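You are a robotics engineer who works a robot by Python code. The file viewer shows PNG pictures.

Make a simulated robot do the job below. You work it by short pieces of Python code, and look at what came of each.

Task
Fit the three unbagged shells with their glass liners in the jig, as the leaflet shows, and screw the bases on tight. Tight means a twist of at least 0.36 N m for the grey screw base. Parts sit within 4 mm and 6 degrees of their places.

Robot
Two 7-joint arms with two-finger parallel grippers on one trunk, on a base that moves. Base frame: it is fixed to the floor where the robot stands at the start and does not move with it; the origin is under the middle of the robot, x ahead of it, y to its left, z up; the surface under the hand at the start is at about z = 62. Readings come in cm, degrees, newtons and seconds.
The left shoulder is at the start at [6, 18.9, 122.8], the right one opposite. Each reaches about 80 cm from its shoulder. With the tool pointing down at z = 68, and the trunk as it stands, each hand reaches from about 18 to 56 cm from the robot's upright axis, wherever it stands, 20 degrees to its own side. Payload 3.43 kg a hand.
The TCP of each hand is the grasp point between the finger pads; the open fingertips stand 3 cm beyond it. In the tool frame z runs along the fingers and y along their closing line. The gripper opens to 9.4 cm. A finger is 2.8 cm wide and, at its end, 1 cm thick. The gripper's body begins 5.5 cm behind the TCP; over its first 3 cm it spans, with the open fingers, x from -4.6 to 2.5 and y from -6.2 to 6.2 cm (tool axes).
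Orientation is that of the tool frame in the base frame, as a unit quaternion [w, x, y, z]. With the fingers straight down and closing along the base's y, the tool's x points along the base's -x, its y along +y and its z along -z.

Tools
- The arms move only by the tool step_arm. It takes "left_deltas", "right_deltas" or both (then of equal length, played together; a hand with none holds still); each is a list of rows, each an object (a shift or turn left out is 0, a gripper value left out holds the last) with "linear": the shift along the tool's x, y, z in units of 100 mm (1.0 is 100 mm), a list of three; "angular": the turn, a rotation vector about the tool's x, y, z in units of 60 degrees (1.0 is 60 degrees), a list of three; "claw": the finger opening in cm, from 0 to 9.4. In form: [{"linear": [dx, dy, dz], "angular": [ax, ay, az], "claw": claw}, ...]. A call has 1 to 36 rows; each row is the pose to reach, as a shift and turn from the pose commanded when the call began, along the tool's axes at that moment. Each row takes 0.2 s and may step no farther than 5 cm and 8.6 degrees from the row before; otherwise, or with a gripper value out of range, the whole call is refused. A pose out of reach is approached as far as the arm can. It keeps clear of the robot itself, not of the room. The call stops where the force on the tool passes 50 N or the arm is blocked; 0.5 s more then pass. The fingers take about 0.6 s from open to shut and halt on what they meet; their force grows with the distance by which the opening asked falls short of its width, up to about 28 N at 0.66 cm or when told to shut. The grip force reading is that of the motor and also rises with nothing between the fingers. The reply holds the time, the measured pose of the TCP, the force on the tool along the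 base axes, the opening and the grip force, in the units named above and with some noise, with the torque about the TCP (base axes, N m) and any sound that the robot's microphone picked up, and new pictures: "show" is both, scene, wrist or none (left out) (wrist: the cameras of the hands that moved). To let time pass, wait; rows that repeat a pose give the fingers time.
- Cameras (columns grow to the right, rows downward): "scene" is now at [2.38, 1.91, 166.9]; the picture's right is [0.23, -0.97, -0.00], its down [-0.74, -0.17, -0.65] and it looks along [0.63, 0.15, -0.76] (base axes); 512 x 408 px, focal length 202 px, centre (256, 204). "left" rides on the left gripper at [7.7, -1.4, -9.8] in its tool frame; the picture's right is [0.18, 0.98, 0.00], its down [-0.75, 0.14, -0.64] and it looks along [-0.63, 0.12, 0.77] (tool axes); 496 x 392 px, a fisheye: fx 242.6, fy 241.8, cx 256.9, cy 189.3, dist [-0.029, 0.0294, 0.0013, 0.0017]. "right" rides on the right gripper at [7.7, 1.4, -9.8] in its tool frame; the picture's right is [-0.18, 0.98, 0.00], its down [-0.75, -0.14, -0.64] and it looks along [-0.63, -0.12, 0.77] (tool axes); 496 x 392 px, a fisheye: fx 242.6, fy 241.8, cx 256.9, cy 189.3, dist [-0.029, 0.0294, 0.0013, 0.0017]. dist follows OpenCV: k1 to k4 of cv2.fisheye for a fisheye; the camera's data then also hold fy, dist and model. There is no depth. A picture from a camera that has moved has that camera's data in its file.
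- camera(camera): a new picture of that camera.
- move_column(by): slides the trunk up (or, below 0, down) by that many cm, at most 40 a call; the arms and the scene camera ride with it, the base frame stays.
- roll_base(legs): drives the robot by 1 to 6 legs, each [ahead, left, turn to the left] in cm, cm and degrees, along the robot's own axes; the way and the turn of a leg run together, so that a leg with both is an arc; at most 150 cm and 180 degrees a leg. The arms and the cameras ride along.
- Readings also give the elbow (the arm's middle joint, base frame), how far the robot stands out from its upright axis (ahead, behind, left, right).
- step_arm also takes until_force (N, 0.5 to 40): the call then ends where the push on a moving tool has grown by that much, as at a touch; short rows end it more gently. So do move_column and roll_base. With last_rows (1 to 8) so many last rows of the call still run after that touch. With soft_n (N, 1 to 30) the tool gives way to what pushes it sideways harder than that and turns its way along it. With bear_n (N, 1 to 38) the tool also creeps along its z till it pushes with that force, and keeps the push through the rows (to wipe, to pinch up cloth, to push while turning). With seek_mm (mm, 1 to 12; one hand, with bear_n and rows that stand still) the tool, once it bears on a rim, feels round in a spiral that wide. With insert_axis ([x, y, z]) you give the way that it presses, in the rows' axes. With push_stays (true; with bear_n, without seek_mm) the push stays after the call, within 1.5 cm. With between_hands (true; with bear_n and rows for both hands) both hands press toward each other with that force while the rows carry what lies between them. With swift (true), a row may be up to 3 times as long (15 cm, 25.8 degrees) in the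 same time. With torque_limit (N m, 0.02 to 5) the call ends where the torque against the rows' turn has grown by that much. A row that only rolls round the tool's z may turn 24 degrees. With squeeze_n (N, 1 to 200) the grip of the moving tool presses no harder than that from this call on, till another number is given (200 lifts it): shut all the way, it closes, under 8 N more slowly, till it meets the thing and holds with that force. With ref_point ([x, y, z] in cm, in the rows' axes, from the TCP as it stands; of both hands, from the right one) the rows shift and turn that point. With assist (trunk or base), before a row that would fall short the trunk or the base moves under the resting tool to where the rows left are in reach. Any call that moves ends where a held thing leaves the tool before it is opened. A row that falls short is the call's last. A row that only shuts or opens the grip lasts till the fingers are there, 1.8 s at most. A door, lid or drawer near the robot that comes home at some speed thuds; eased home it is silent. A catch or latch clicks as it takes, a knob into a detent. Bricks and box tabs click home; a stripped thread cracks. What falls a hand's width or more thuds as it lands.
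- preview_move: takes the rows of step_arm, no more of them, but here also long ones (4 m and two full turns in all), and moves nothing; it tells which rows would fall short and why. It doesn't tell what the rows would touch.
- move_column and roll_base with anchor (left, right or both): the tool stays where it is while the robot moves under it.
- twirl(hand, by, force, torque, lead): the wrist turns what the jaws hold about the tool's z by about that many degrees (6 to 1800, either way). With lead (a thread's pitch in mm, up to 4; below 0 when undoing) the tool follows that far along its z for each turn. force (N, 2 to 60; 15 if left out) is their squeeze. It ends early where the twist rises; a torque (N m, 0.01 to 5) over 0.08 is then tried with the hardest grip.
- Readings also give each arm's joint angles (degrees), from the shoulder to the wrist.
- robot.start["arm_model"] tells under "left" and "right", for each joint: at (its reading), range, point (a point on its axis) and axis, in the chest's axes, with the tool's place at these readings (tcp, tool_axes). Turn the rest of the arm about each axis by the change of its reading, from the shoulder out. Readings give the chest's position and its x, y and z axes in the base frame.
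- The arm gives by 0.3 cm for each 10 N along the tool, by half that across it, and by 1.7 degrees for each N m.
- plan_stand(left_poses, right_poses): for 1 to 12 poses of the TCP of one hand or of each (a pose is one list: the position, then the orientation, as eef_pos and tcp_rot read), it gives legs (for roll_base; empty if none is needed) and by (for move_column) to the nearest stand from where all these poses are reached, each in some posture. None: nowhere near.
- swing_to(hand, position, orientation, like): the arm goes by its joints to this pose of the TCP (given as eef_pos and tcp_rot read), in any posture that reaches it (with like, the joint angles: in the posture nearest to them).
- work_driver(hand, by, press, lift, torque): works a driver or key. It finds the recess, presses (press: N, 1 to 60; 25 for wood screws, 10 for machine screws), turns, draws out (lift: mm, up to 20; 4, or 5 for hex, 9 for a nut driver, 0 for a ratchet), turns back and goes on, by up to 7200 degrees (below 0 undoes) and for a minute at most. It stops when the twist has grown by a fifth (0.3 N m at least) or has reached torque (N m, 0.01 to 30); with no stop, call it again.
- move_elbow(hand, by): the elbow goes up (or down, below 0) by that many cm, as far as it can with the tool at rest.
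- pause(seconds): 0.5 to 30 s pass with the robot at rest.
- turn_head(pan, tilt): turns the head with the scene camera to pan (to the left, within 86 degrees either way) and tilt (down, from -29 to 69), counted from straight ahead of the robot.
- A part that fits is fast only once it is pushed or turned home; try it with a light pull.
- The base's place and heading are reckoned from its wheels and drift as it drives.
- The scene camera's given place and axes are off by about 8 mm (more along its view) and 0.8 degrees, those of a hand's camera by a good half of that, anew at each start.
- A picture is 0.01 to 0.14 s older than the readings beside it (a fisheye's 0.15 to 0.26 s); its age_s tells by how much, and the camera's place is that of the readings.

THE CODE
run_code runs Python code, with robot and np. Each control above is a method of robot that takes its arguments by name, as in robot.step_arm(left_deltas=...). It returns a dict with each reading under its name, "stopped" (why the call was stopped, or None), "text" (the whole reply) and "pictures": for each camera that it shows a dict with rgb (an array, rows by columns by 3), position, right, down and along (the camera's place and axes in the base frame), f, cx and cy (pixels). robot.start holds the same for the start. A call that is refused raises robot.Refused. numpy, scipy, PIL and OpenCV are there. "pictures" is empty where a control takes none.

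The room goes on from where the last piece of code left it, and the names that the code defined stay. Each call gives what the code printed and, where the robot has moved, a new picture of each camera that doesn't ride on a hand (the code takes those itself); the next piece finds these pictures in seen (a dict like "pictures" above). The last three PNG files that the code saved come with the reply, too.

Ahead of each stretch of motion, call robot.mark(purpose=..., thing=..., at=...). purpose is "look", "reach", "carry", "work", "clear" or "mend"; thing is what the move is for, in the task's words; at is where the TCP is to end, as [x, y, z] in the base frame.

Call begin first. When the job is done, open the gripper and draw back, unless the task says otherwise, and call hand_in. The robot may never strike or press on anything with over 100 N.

Request:
begin()

```text
The code runs in /workdir/runs/start0.
clock: 0.0
left_eef_pos: [38.13, 15.95, 105.04]
left_tcp_rot: [-0.001, 0.0, 1.0, 0.0]
left_wrist_force: [-0.1, -0.2, -0.9]
left_torque: [0.0, -0.02, 0.0]
left_width: 9.41
left_grasp_force: 0.0
left_joint angles: [-5.2, 16.9, 21.0, 115.7, 0.0, 26.3, 5.2]
left_elbow: [23.18, 17.12, 148.62]
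right_eef_pos: [32.01, -14.19, 105.09]
right_tcp_rot: [-0.001, 0.0, 1.0, 0.001]
right_wrist_force: [0.5, 0.2, 0.5]
right_torque: [0.0, 0.01, -0.01]
right_width: 9.42
right_grasp_force: 0.0
right_joint angles: [-10.3, -0.5, 38.5, 118.5, 0.0, 23.5, 10.3]
right_elbow: [18.02, -16.8, 148.84]
trunk travel left (down, up): [-80.0, 19.0]
robot x, y, heading: [-0.25, 0.22, -0.1]
stands out: [42.8, 23.0, 26.0, 26.5]
chest position: [0.3, -0.07, 122.73]
chest axes: [[1.0, 0.0, -0.0012], [0.0, 1.0, 0.0], [0.0012, 0.0, 1.0]]
head pan, tilt: [13.1, 49.7]
at 0 s; pictures: scene
```

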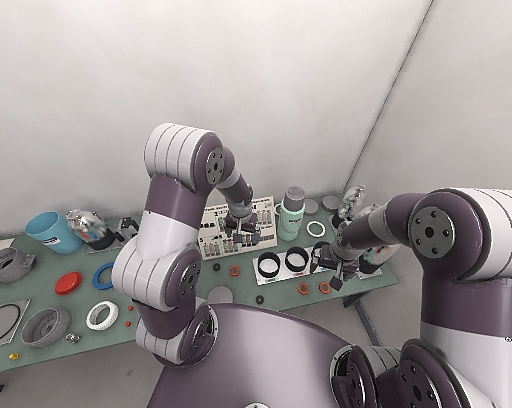

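```python
from PIL import Image
import cv2, json
def save(p,name,scale=1,crop=None):
    im=Image.fromarray(np.asarray(p['rgb']).astype(np.uint8))
    if crop: im=im.crop(crop)
    if scale!=1: im=im.resize((int(im.width*scale),int(im.height*scale)),Image.LANCZOS)
    im.save(name)
print(robot.start.keys())
print(robot.start['arm_model'])
P={}
for c in ['scene','left','right']:
    r=robot.camera(camera=c)
    p=r['pictures'][c]
    P[c]=p
    print(c,{k:v for k,v in p.items() if k!='rgb'})
    save(p,c+'.png',2.5)
```

```text
dict_keys(['stopped', 'text', 'clock', 'left_eef_pos', 'left_tcp_rot', 'left_wrist_force', 'left_torque', 'left_width', 'left_grasp_force', 'left_joint angles', 'left_elbow', 'right_eef_pos', 'right_tcp_rot', 'right_wrist_force', 'right_torque', 'right_width', 'right_grasp_force', 'right_joint angles', 'right_elbow', 'trunk travel left (down, up)', 'robot x, y, heading', 'stands out', 'chest position', 'chest axes', 'head pan, tilt', 'pictures', 'arm_model'])
{'left': {'at': [-5.23, 16.93, 21.0, 115.75, -0.01, 26.32, 5.23], 'range': [[-129.0, 129.0], [-18.0, 155.0], [-26.0, 95.0], [2.0, 147.0], [-164.0, 164.0], [-115.0, 55.0], [-172.0, 172.0]], 'point': [[5.87, 18.88, -9.95], [5.86, 18.88, 0.05], [10.44, 18.46, 15.24], [22.88, 17.32, 25.65], [29.8, 16.68, 19.43], [37.94, 15.94, 2.96], [37.95, 15.94, -4.04]], 'axis': [[-0.0012, 0.0, 1.0], [0.0912, 0.9958, 0.0001], [0.0912, 0.9958, 0.0001], [0.0912, 0.9958, 0.0001], [-0.4426, 0.0404, 0.8958], [0.0913, 0.9958, 0.0002], [-0.0012, -0.0001, 1.0]], 'slides': [False, False, False, False, False, False, False], 'tcp': [37.96, 15.94, -17.54], 'tool_axes': [[-1.0, 0.0001, -0.0012], [0.0001, 1.0, 0.0001], [0.0012, 0.0001, -1.0]]}, 'right': {'at': [-10.33, -0.5, 38.52, 118.47, -0.01, 23.51, 10.34], 'range': [[-129.0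, 129.0], [-18.0, 155.0], [-26.0, 95.0], [2.0, 147.0], [-164.0, 164.0], [-115.0, 55.0], [-172.0, 172.0]], 'point': [[5.87, -18.89, -9.95], [5.86, -18.89, 0.05], [5.7, -18.91, 15.92], [18.0, -16.67, 26.31], [24.53, -15.48, 19.76], [31.77, -14.16, 2.91], [31.78, -14.16, -4.09]], 'axis': [[0.0012, 0.0, -1.0], [-0.1794, 0.9838, -0.0002], [-0.1794, 0.9838, -0.0002], [-0.1794, 0.9838, -0.0002], [0.3936, 0.0716, -0.9165], [-0.1795, 0.9838, -0.0002], [0.0012, 0.0, -1.0]], 'slides': [False, False, False, False, False, False, False], 'tcp': [31.79, -14.16, -17.59], 'tool_axes': [[-1.0, -0.0001, -0.0012], [-0.0001, 1.0, 0.0], [0.0012, 0.0, -1.0]]}}
scene {'position': array([  2.38,   1.91, 166.9 ]), 'right': array([ 2.271e-01, -9.739e-01, -2.000e-04]), 'down': array([-0.7438, -0.1733, -0.6456]), 'along': array([ 0.6287,  0.1467, -0.7637]), 'f': 201.5, 'cx': 256.0, 'cy': 204.0, 'age_s': 0.02}
left {'position': array([ 30.59,  14.6 , 114.95]), 'right': array([-1.838e-01,  9.829e-01,  5.000e-04]), 'down': array([0.7544, 0.1407, 0.6411]), 'along': array([ 0.6301,  0.1182, -0.7675]), 'f': 242.6, 'cx': 256.9, 'cy': 189.3, 'fy': 241.8, 'dist': array([-0.029 ,  0.0294,  0.0013,  0.0017]), 'model': 'fisheye', 'age_s': 0.215}
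right {'position': array([ 24.26, -12.68, 114.96]), 'right': array([ 1.838e-01,  9.829e-01, -3.000e-04]), 'down': array([ 0.7533, -0.1406,  0.6424]), 'along': array([ 0.6315, -0.1182, -0.7664]), 'f': 242.6, 'cx': 256.9, 'cy': 189.3, 'fy': 241.8, 'dist': array([-0.029 ,  0.0294,  0.0013,  0.0017]), 'model': 'fisheye', 'age_s': 0.223}
at 0 s; pictures: scene.png, left.png, right.png
```

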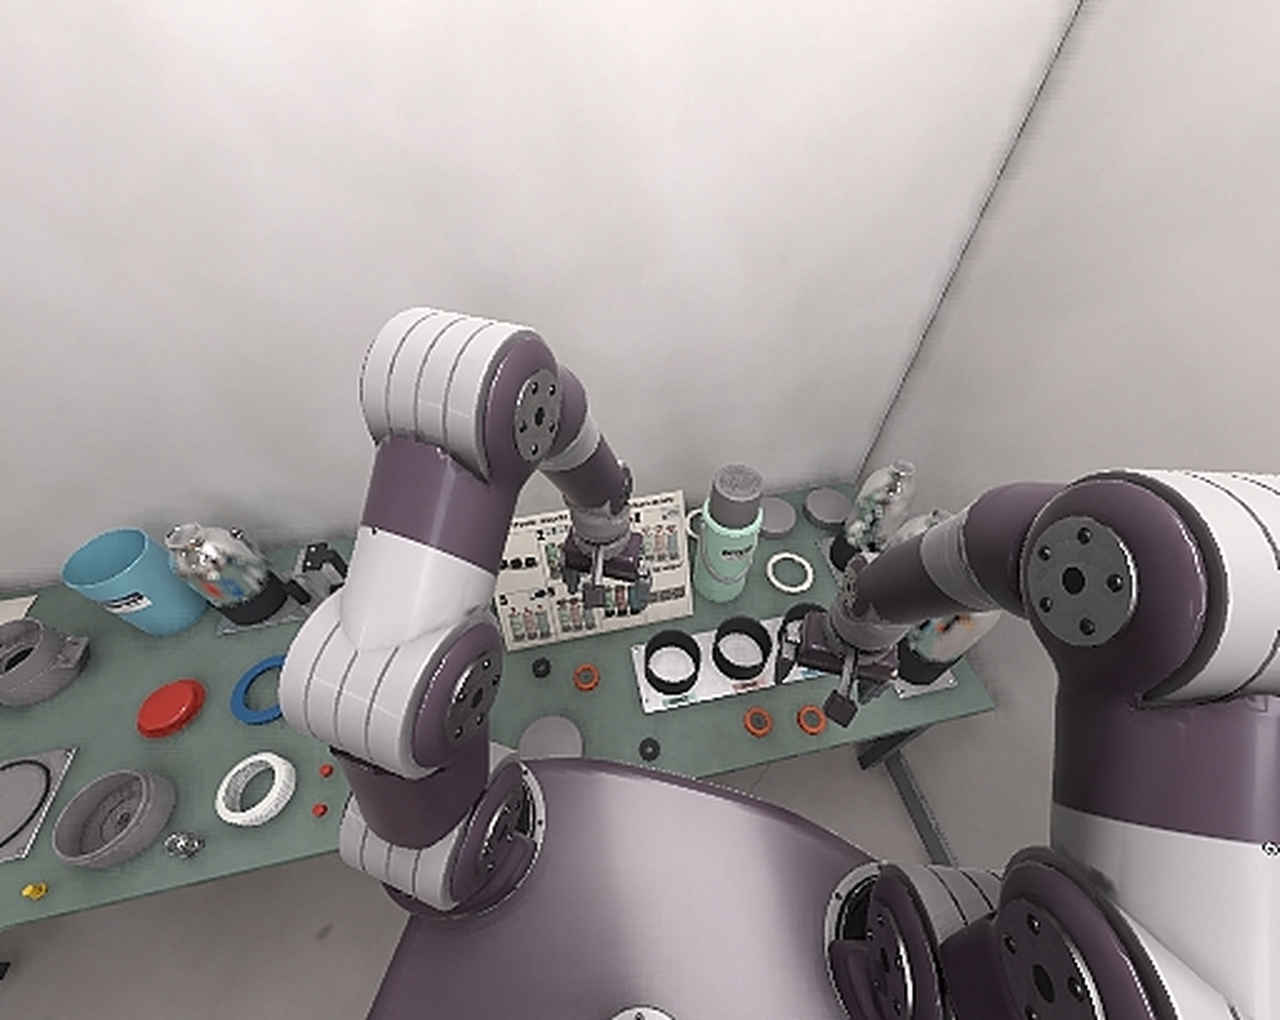

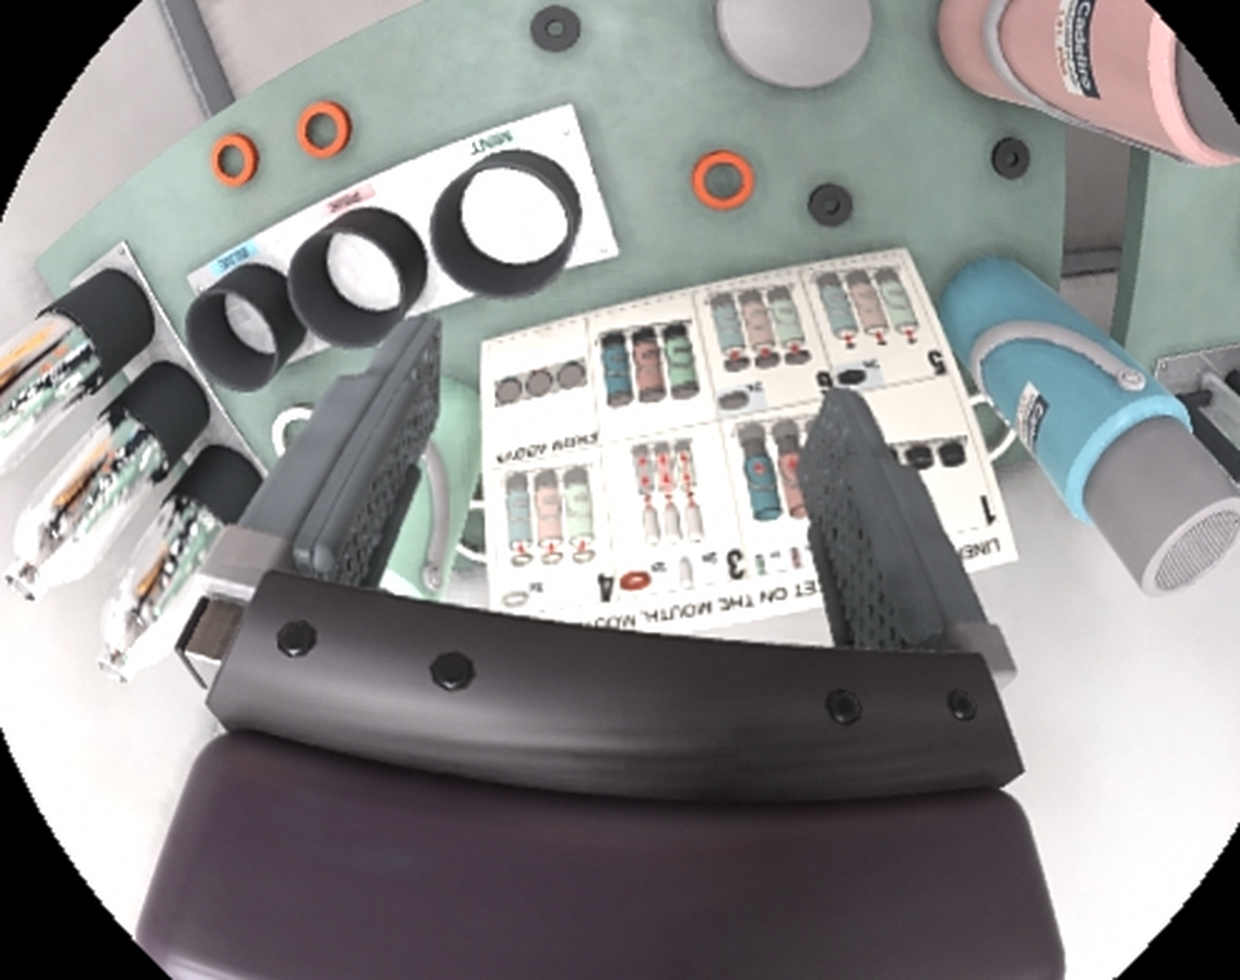

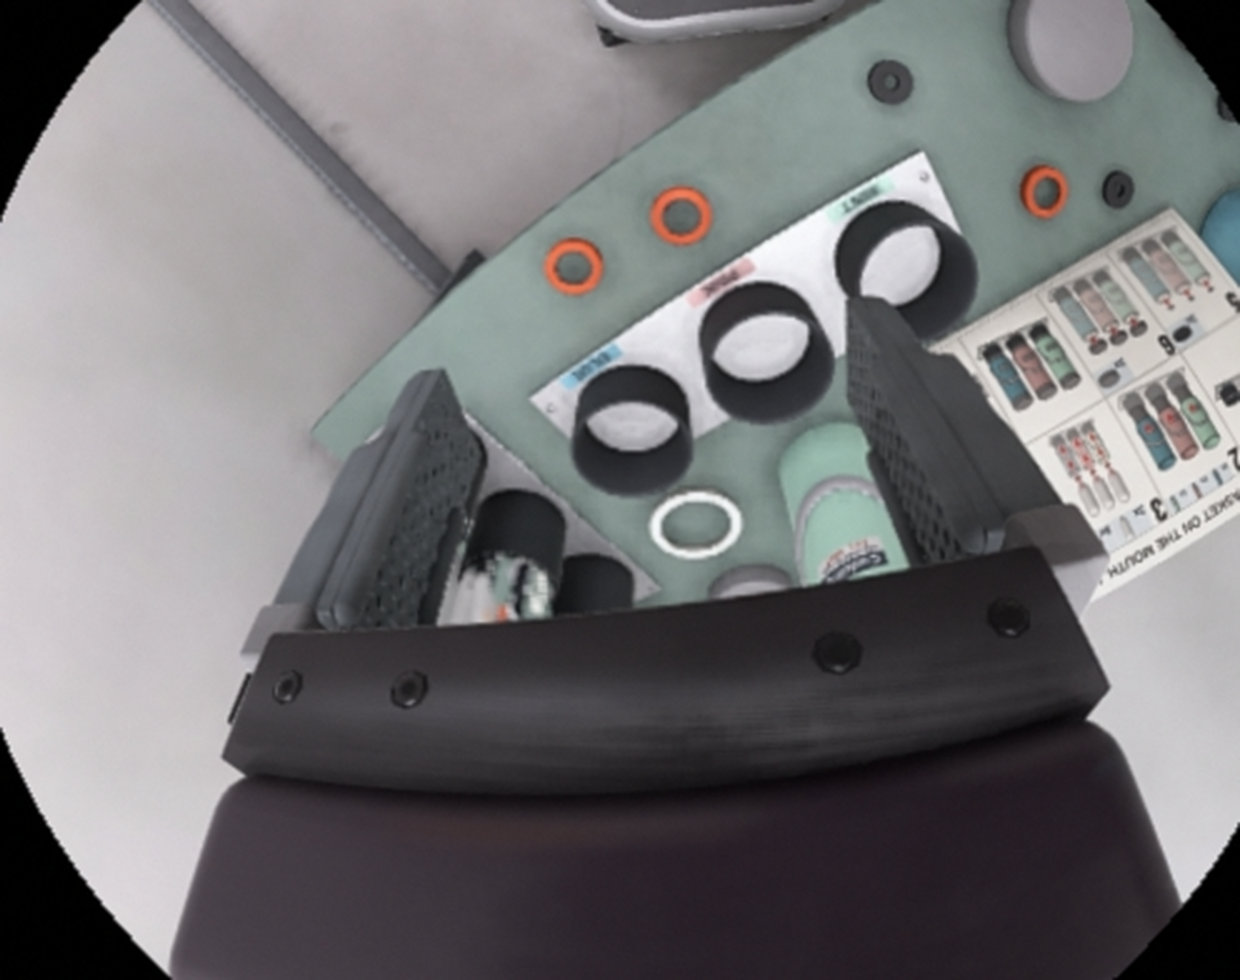

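```python
def cam_R(p):
    return np.array([p['right'],p['down'],p['along']],float)
def proj(p,X):
    X=np.asarray(X,float); sh=X.shape[:-1]
    Y=(X.reshape(-1,3)-np.asarray(p['position']))@cam_R(p).T
    if p.get('model')=='fisheye':
        r=np.hypot(Y[:,0],Y[:,1]); th=np.arctan2(r,Y[:,2]); k=p['dist']
        td=th*(1+k[0]*th**2+k[1]*th**4+k[2]*th**6+k[3]*th**8)
        s=td/np.maximum(r,1e-9)
        u=p['f']*Y[:,0]*s+p['cx']; v=p['fy']*Y[:,1]*s+p['cy']
    else:
        z=np.where(Y[:,2]>1e-6,Y[:,2],1e-6)
        u=p['f']*Y[:,0]/z+p['cx']; v=p['f']*Y[:,1]/z+p['cy']
    return np.stack([u,v],-1).reshape(sh+(2,))
def ray(p,u,v):
    if p.get('model')=='fisheye':
        a=(u-p['cx'])/p['f']; b=(v-p['cy'])/p['fy']; td=np.hypot(a,b); k=p['dist']; th=td
        for _ in range(20):
            f=th*(1+k[0]*th**2+k[1]*th**4+k[2]*th**6+k[3]*th**8)-td
            df=1+3*k[0]*th**2+5*k[1]*th**4+7*k[2]*th**6+9*k[3]*th**8
            th-=f/df
        d=np.array([a/td*np.sin(th),b/td*np.sin(th),np.cos(th)]) if td>1e-9 else np.array([0,0,1.])
    else:
        d=np.array([(u-p['cx'])/p['f'],(v-p['cy'])/p['f'],1.])
    d=d@cam_R(p); return d/np.linalg.norm(d)
def hit(p,u,v,z):
    d=ray(p,u,v); o=np.asarray(p['position']); return o+d*(z-o[2])/d[2]
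def tri(obs):
    A=np.zeros((3,3));b=np.zeros(3)
    for p,u,v in obs:
        d=ray(p,u,v);M=np.eye(3)-np.outer(d,d);A+=M;b+=M@np.asarray(p['position'])
    X=np.linalg.solve(A,b)
    return X,[np.round(proj(p,X)-[u,v],1) for p,u,v in obs]
def warp(p,X):
    uv=proj(p,X).astype(np.float32)
    return cv2.remap(np.asarray(p['rgb']).astype(np.uint8),uv[...,0],uv[...,1],cv2.INTER_CUBIC)
def ortho(p,z,x0,x1,y0,y1,s=10,grid=5,name=None):
    xs=np.arange(x1,x0,-1/s); ys=np.arange(y1,y0,-1/s)
    X=np.stack(list(np.meshgrid(xs,ys,indexing='ij'))+[np.full((len(xs),len(ys)),float(z))],-1)
    im=warp(p,X).copy()
    if grid:
        for x in np.arange(np.ceil(x0/grid)*grid,x1,grid):
            r=int(round((x1-x)*s)); cv2.line(im,(0,r),(12,r),(255,0,0),1); cv2.putText(im,'%g'%x,(14,r+4),0,0.4,(255,0,0),1)
            for y in np.arange(np.ceil(y0/grid)*grid,y1,grid):
                c=int(round((y1-y)*s)); cv2.drawMarker(im,(c,r),(255,0,0),cv2.MARKER_CROSS,5,1)
        for y in np.arange(np.ceil(y0/grid)*grid,y1,grid):
            c=int(round((y1-y)*s)); cv2.putText(im,'%g'%y,(c-8,12),0,0.4,(255,0,0),1)
    if name: Image.fromarray(im).save(name)
    return im
def persp(p,target,fov,n=900,up=(0,0,1),name=None):
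    o=np.asarray(p['position']); a=np.asarray(target,float)-o; a/=np.linalg.norm(a)
    r=np.cross(a,up); r/=np.linalg.norm(r); d=np.cross(a,r)
    t=np.tan(np.radians(fov/2)); g=np.linspace(-t,t,n)
    U,V=np.meshgrid(g,g)
    X=o+10*(a+U[...,None]*r+V[...,None]*d)
    im=warp(p,X)
    if name: Image.fromarray(im).save(name)
    return im
P0=dict(P)
t=hit(P['left'],295,175,66)
print(t)
persp(P['left'],t,55,1300,name='leaf.png')
ortho(P['left'],62,10,75,-50,60,s=12,name='ol.png')
ortho(P['scene'],62,10,85,-50,90,s=10,name='os.png')
```

```text
[64.36006868 30.74490539 66.        ]
at 0 s; pictures: leaf.png, ol.png, os.png
```

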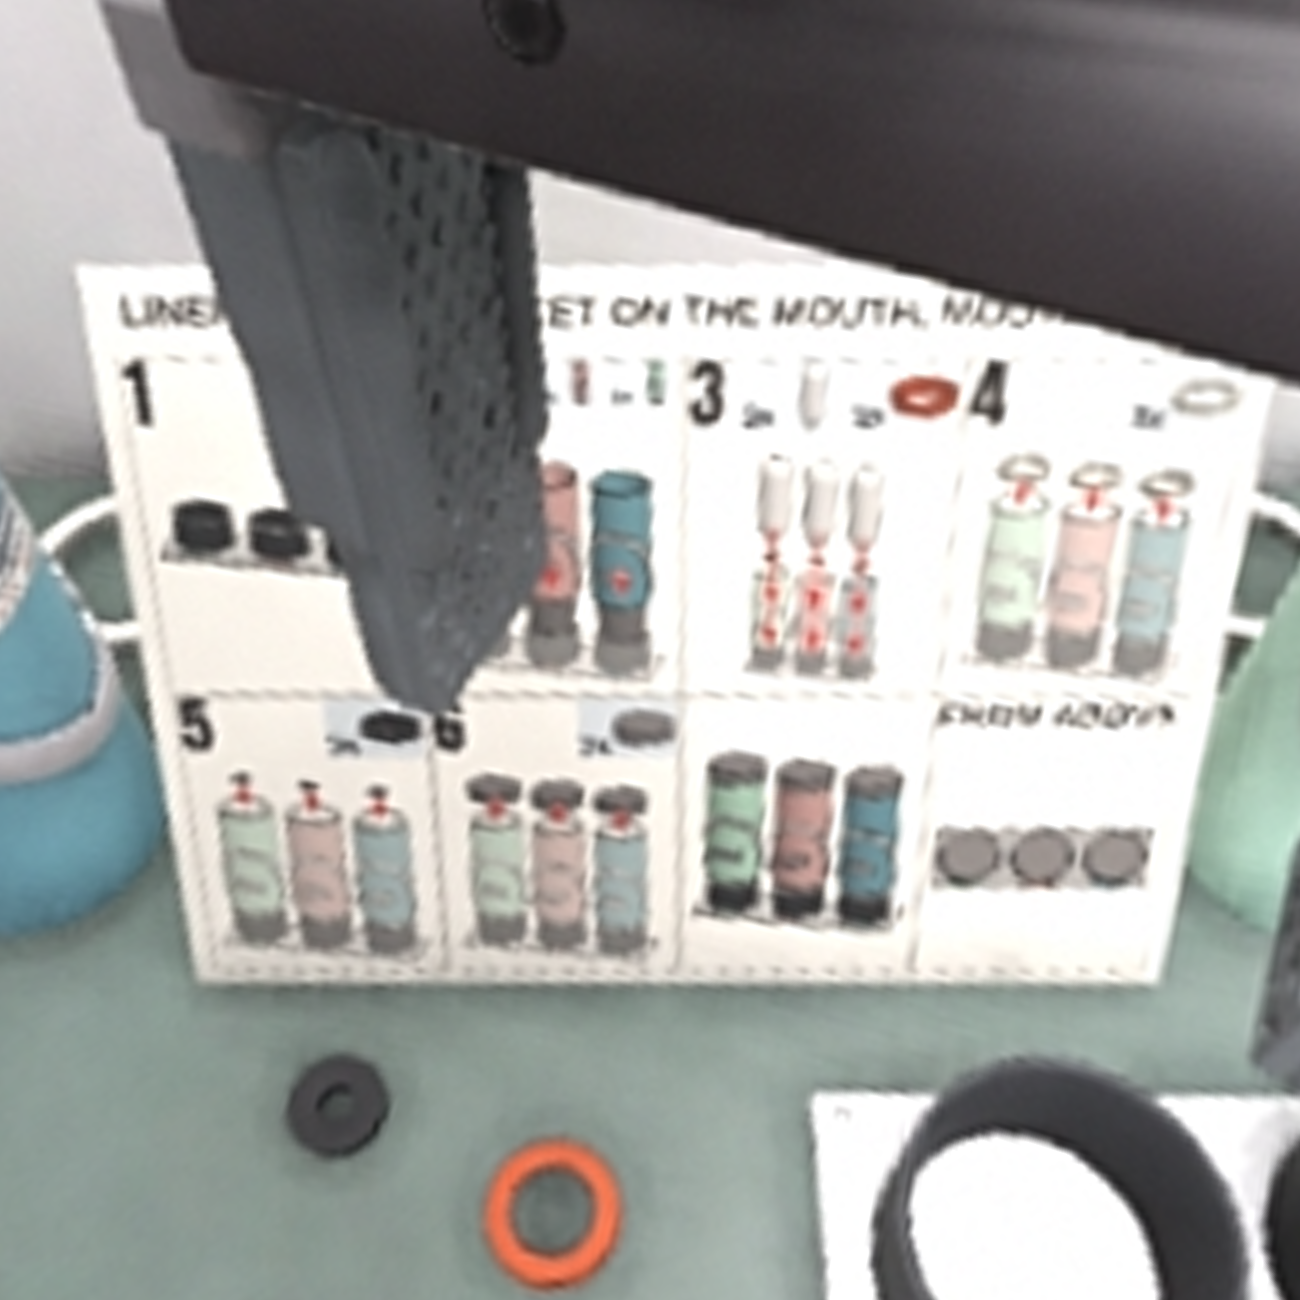

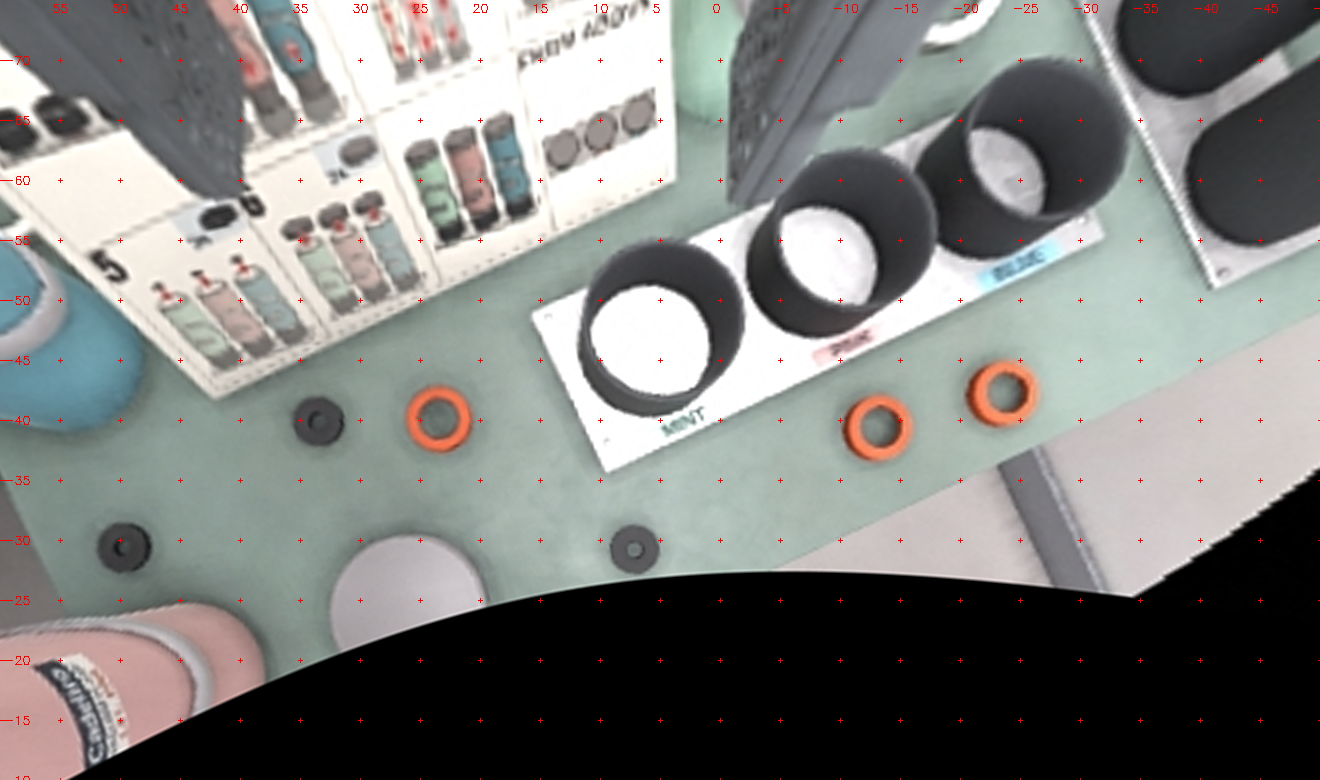

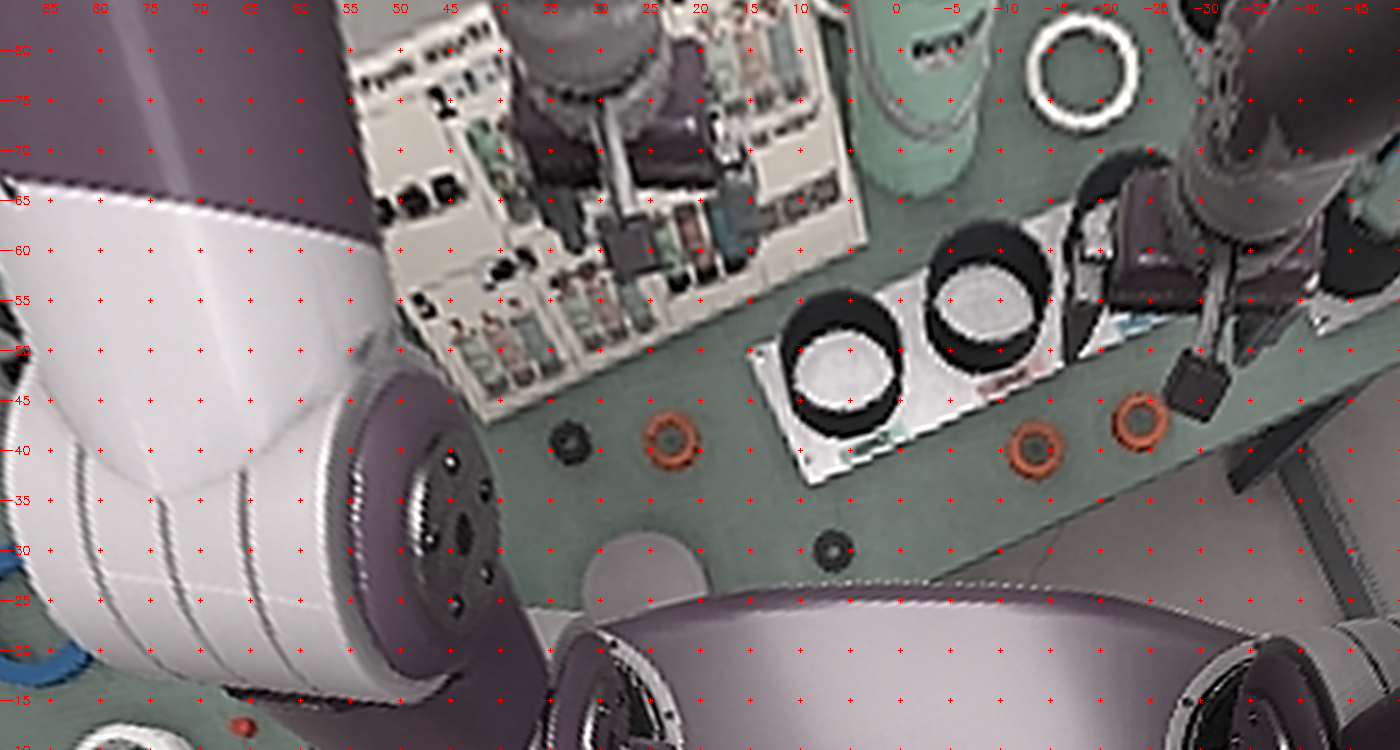

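```python
def snap(c,n=1):
    ps=[robot.camera(camera=c)['pictures'][c] for _ in range(n)]
    p=dict(ps[-1]); p['rgb']=np.mean([np.asarray(q['rgb'],float) for q in ps],0).round().astype(np.uint8)
    return p
for c in ['scene','left','right']:
    P0[c]=snap(c,6)
persp(P0['right'],[62,22,75],45,1200,name='a.png')
persp(P0['scene'],[62,28,72],28,1200,name='b.png')
persp(P0['left'],[66,-36,75],60,1200,name='c.png')
print(robot.camera(camera='scene')['clock'])
```

```text
Traceback (most recent call last):
  File "code3", line 11, in <module>
    print(robot.camera(camera='scene')['clock'])
          ~~~~~~~~~~~~~~~~~~~~~~~~~~~~^^^^^^^^^
KeyError: 'clock'
at 0 s; pictures: a.png, b.png, c.png
```

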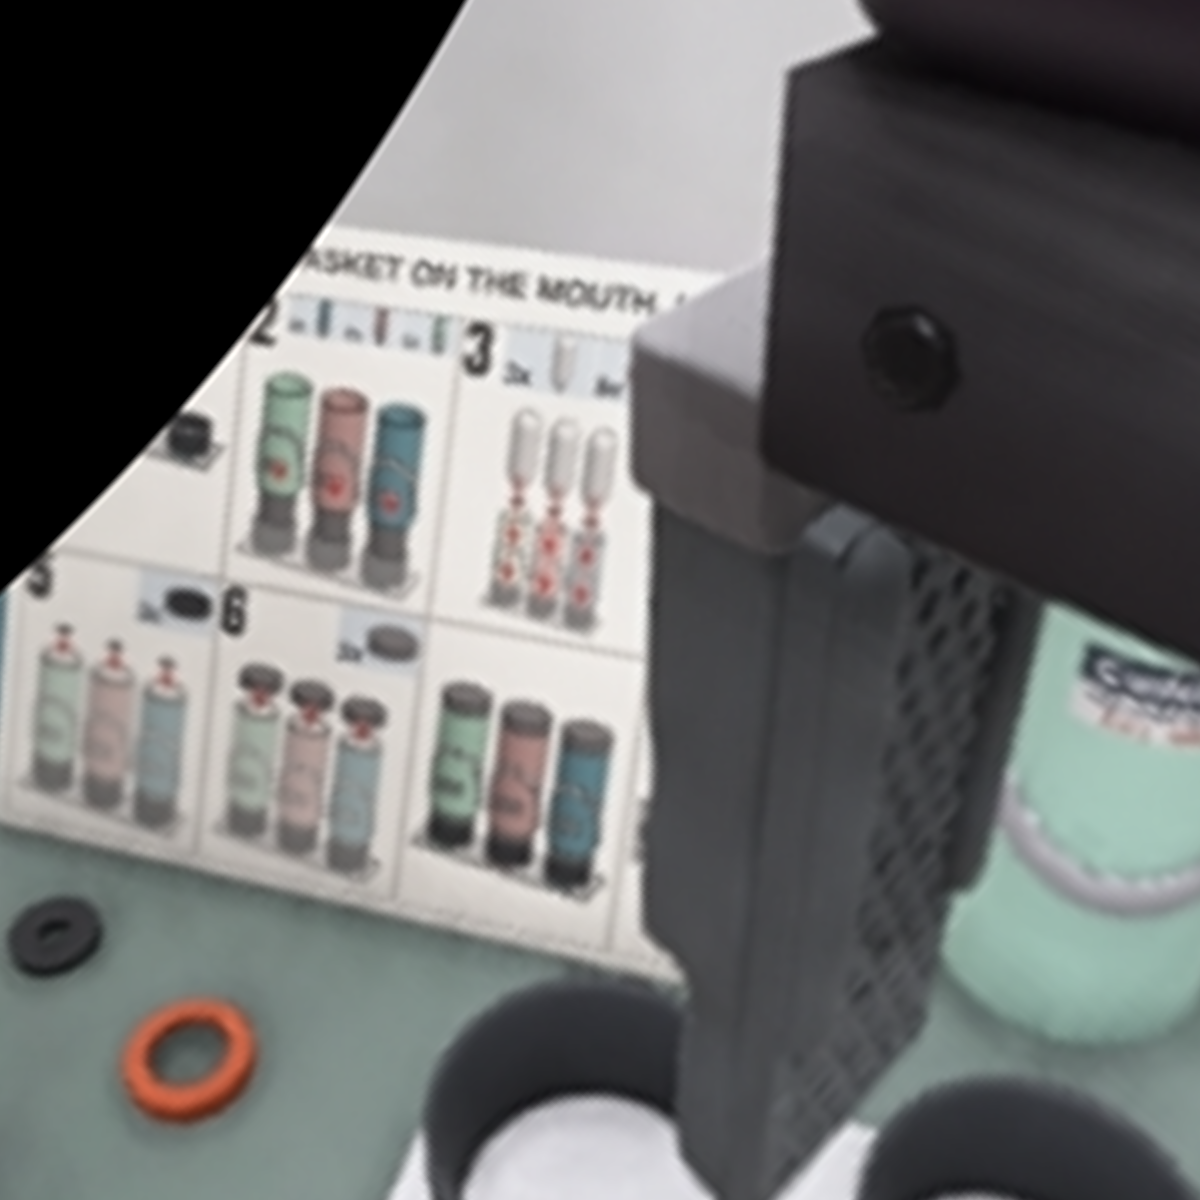

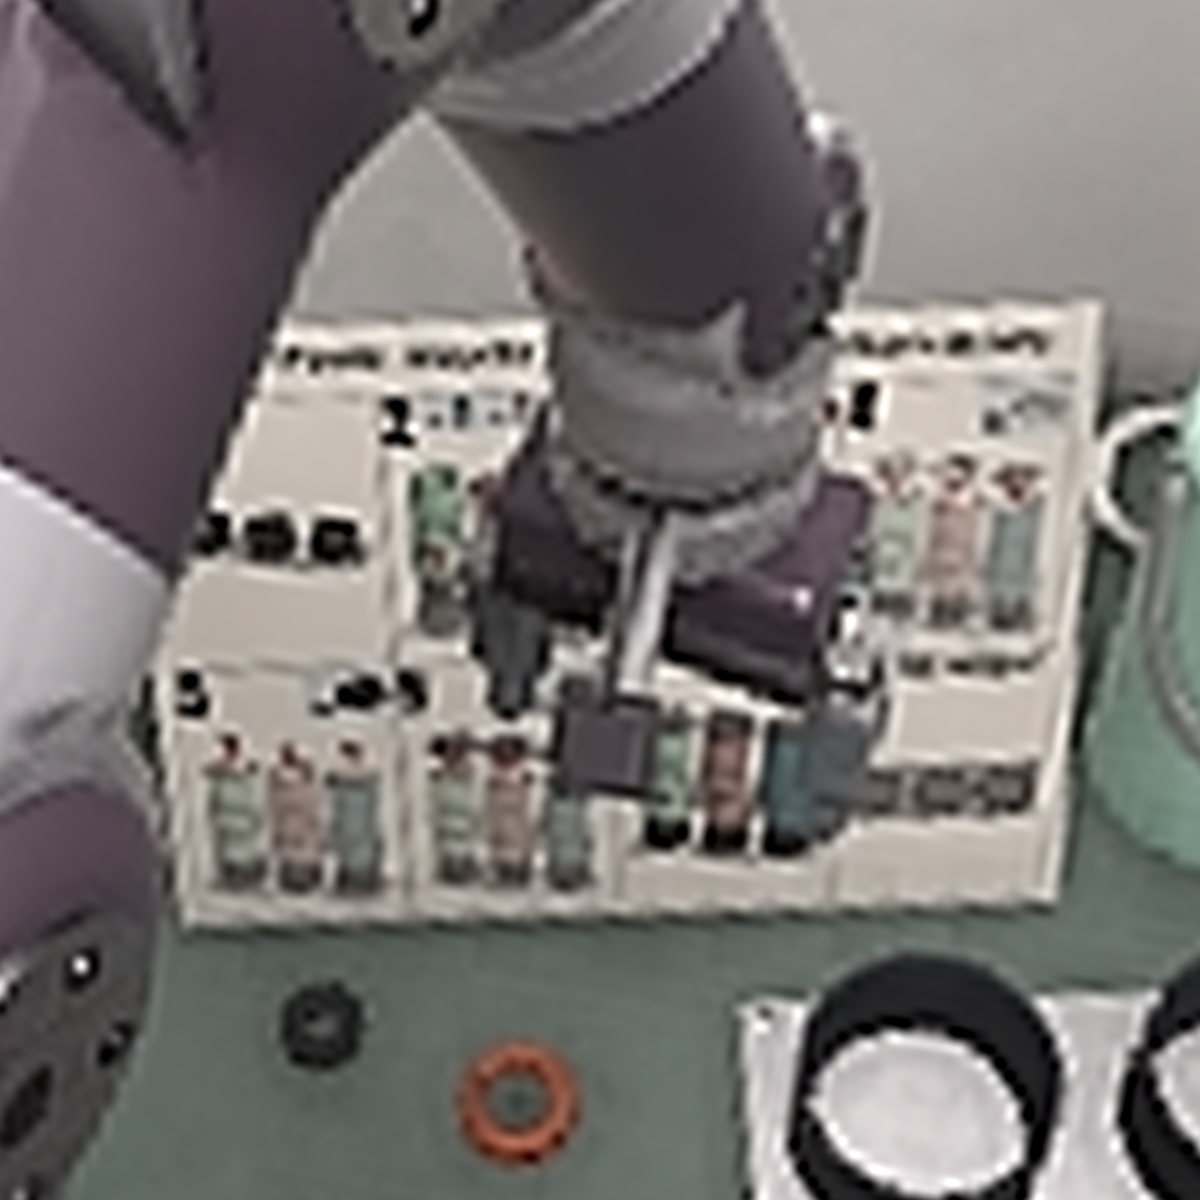

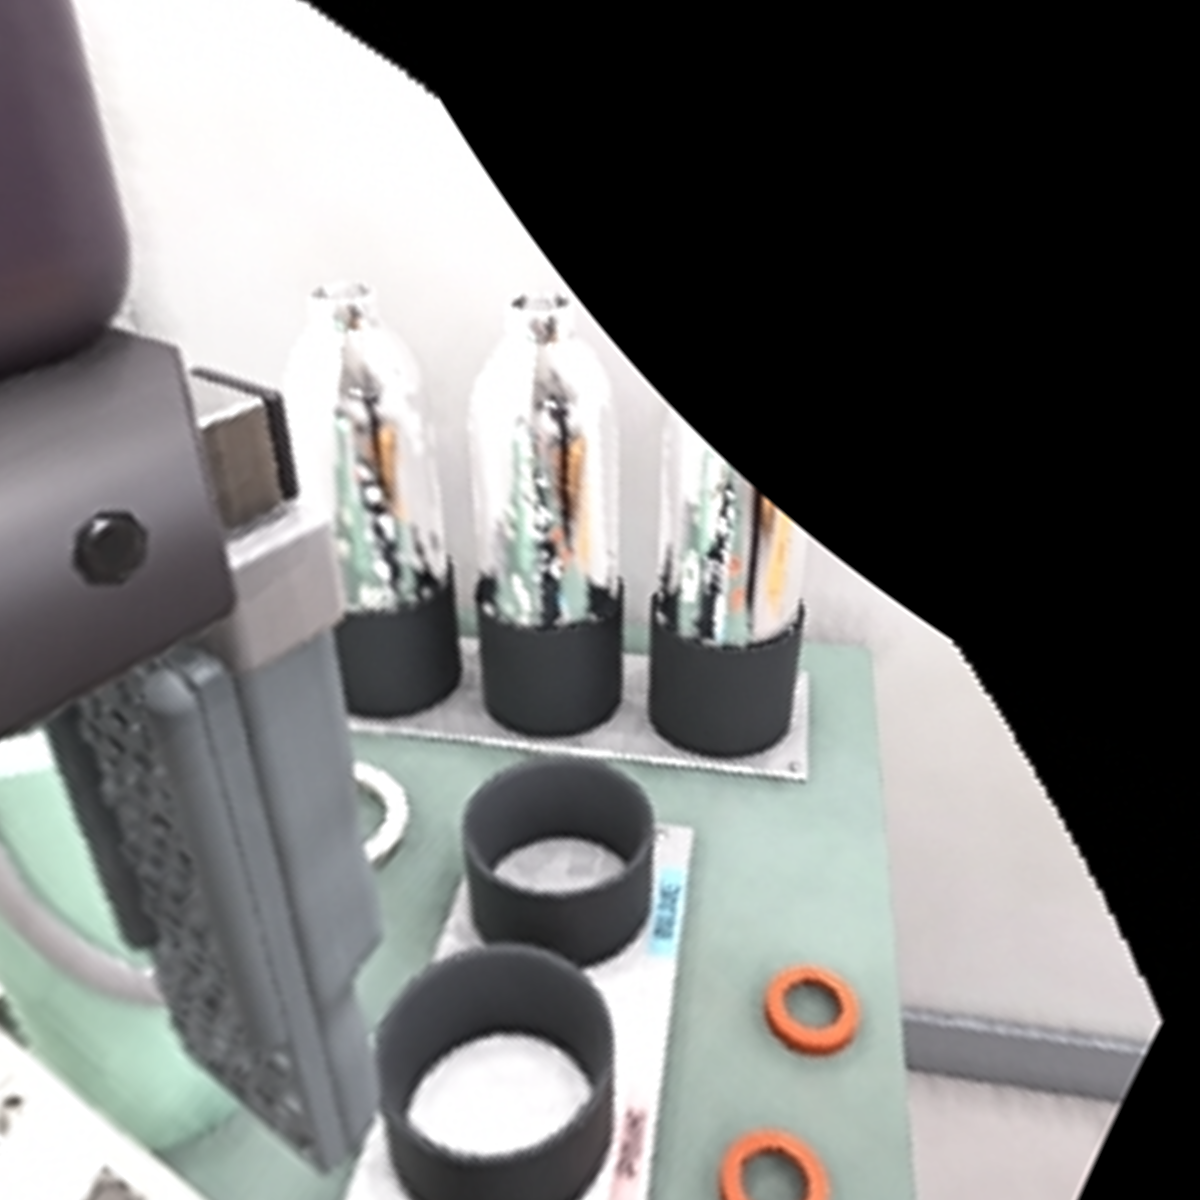

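```python
L,R,S=P0['left'],P0['right'],P0['scene']
k=2.5
def o(p,u,v): return (p,(u+.5)/k-.5,(v+.5)/k-.5)
for n,obs in dict(g1=[o(L,723,180),o(R,1044,191),o(S,587,677)],g2=[o(L,324,129),o(R,681,215),o(S,759,721)],g3=[o(L,235,159),o(R,574,266),o(S,812,719)],
   p1=[o(L,555,28),o(R,890,81),o(S,649,748)],p2=[o(L,830,204),o(R,1117,189),o(S,541,667)],
   c1=[o(L,571,104),o(R,922,152),o(S,646,713)]).items():
    print(n,tri(obs)); print('  LR',tri(obs[:2])[0])
save(L,'l.png',3); save(S,'s.png',5,crop=(230,150,430,330)); save(S,'s2.png',5,crop=(0,190,230,400))
```

```text
g1 (array([39.15885307, 22.42707798, 65.40571616]), [array([-1.8, -1.9]), array([0.2, 3.4]), array([-1.1,  0.8])])
  LR [39.21105448 23.18916414 64.0518231 ]
g2 (array([ 39.08062358, -12.6201853 ,  63.55128493]), [array([-1.5,  0.1]), array([-2.2,  2.2]), array([-1.9,  0.5])])
  LR [ 38.85342033 -12.11591675  63.62601288]
g3 (array([ 42.14141361, -23.03201082,  62.82277072]), [array([-0.8,  0.7]), array([-2.7,  1.7]), array([-1.9,  0.5])])
  LR [ 41.72993955 -22.22449558  63.52275216]
p1 (array([29.03663044,  7.07223744, 64.24031337]), [array([-1.8, -1.3]), array([0.1, 3.1]), array([-1.1,  0.8])])
  LR [28.84244563  7.41541789 63.246721  ]
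p2 (array([38.97271951, 32.12665995, 65.13463144]), [array([-0.5, -1.5]), array([0.4, 3.7]), array([-0.5,  1.2])])
  LR [38.91795965 32.84961531 63.8996344 ]
c1 (array([35.18788161,  9.27779527, 64.9487254 ]), [array([-2.4, -1.4]), array([-0.7,  2.4]), array([-1.5,  0.3])])
  LR [35.16060413  9.77819829 64.10157174]
at 0 s; pictures: l.png, s.png, s2.png
```

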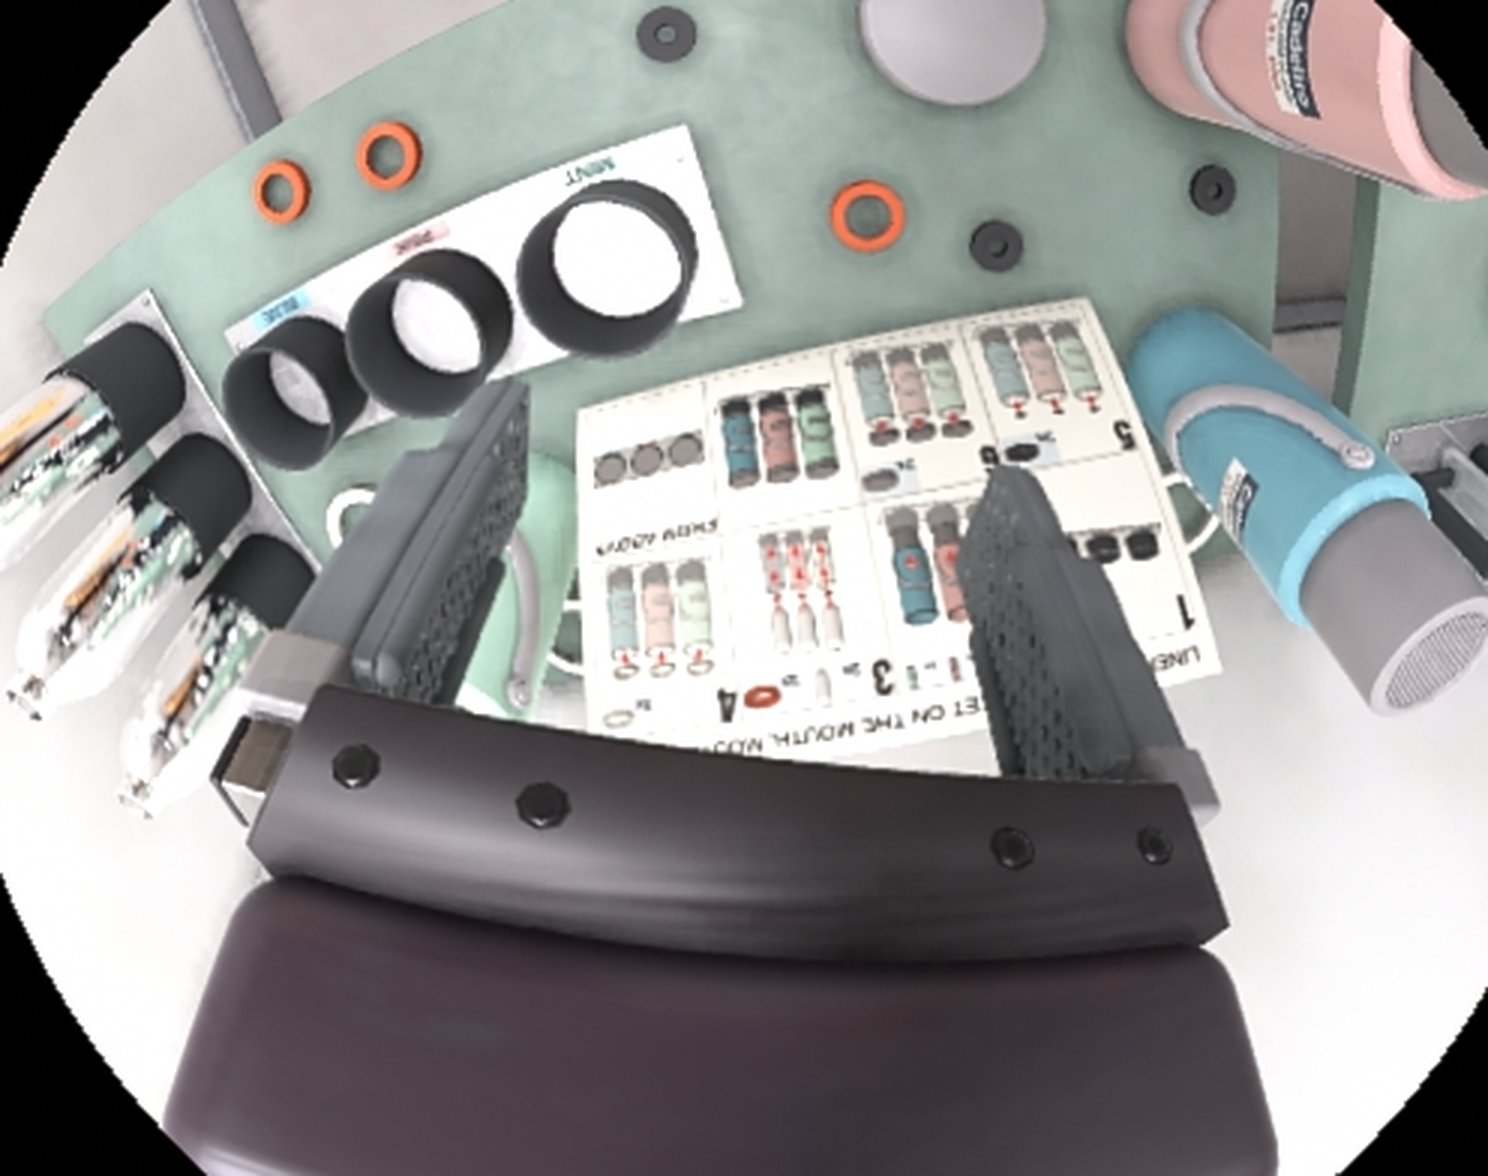

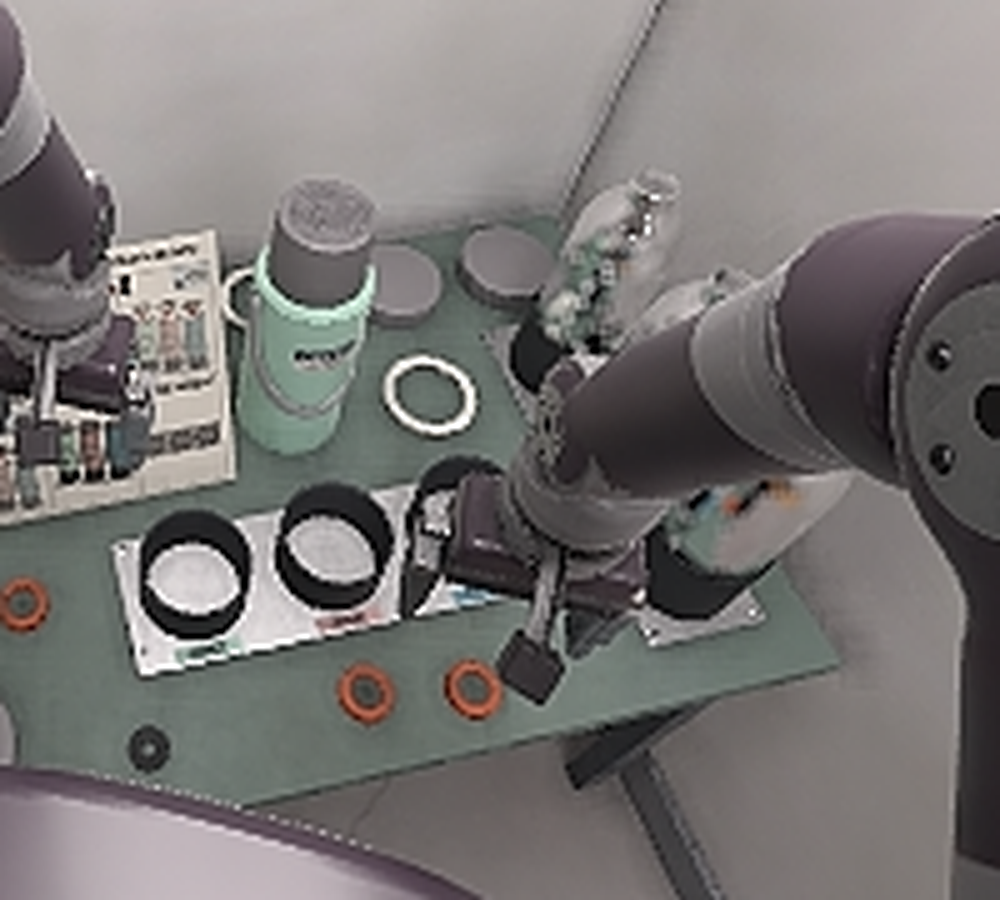

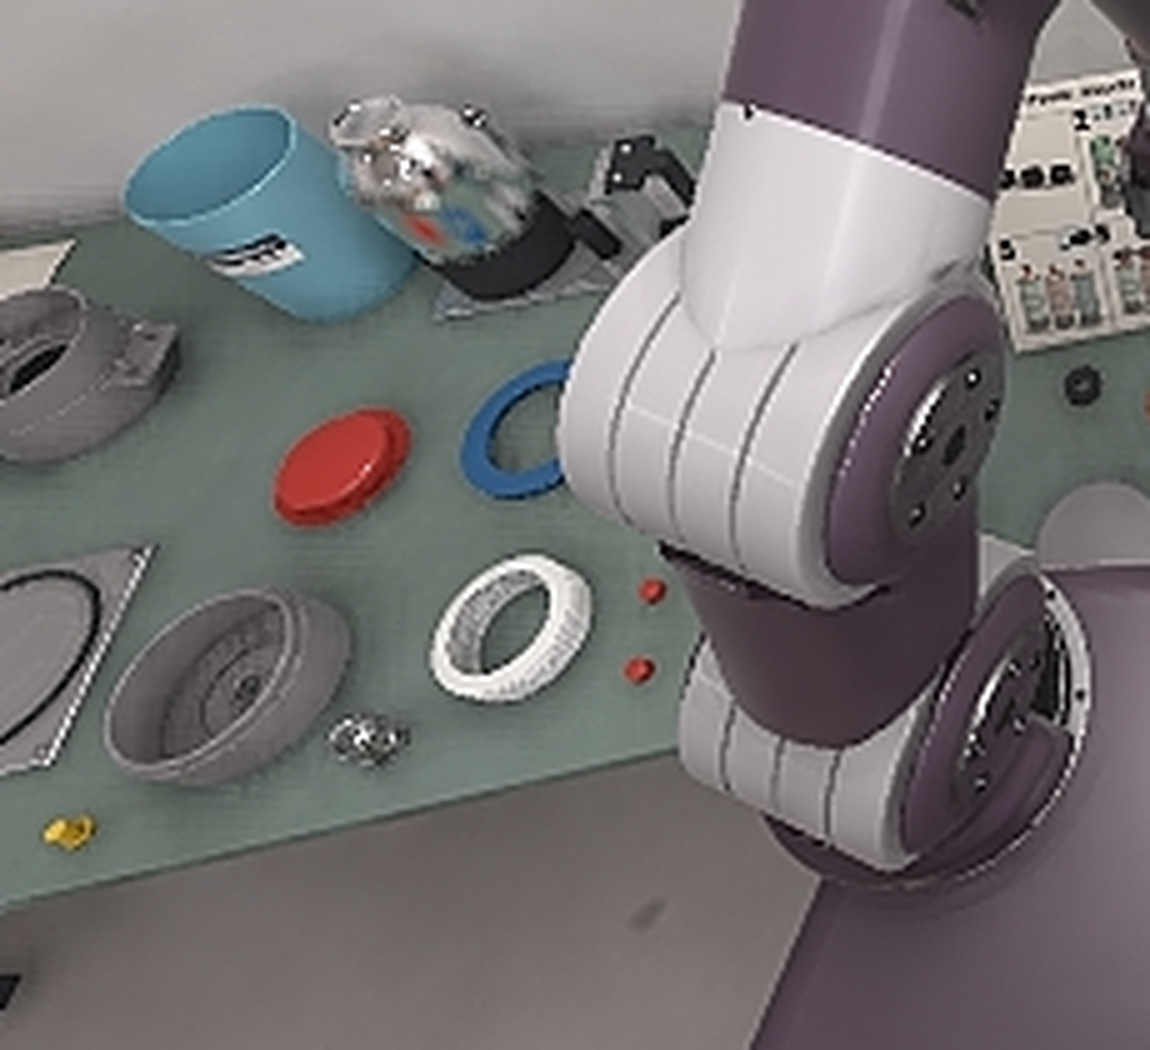

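```python
persp(L,[46,56,78],50,1200,name='a.png')
persp(R,[30,25,64],30,1200,name='b.png')
persp(S,[72,-8,72],26,1200,name='c.png')
```

```text
at 0 s; pictures: a.png, b.png, c.png
```

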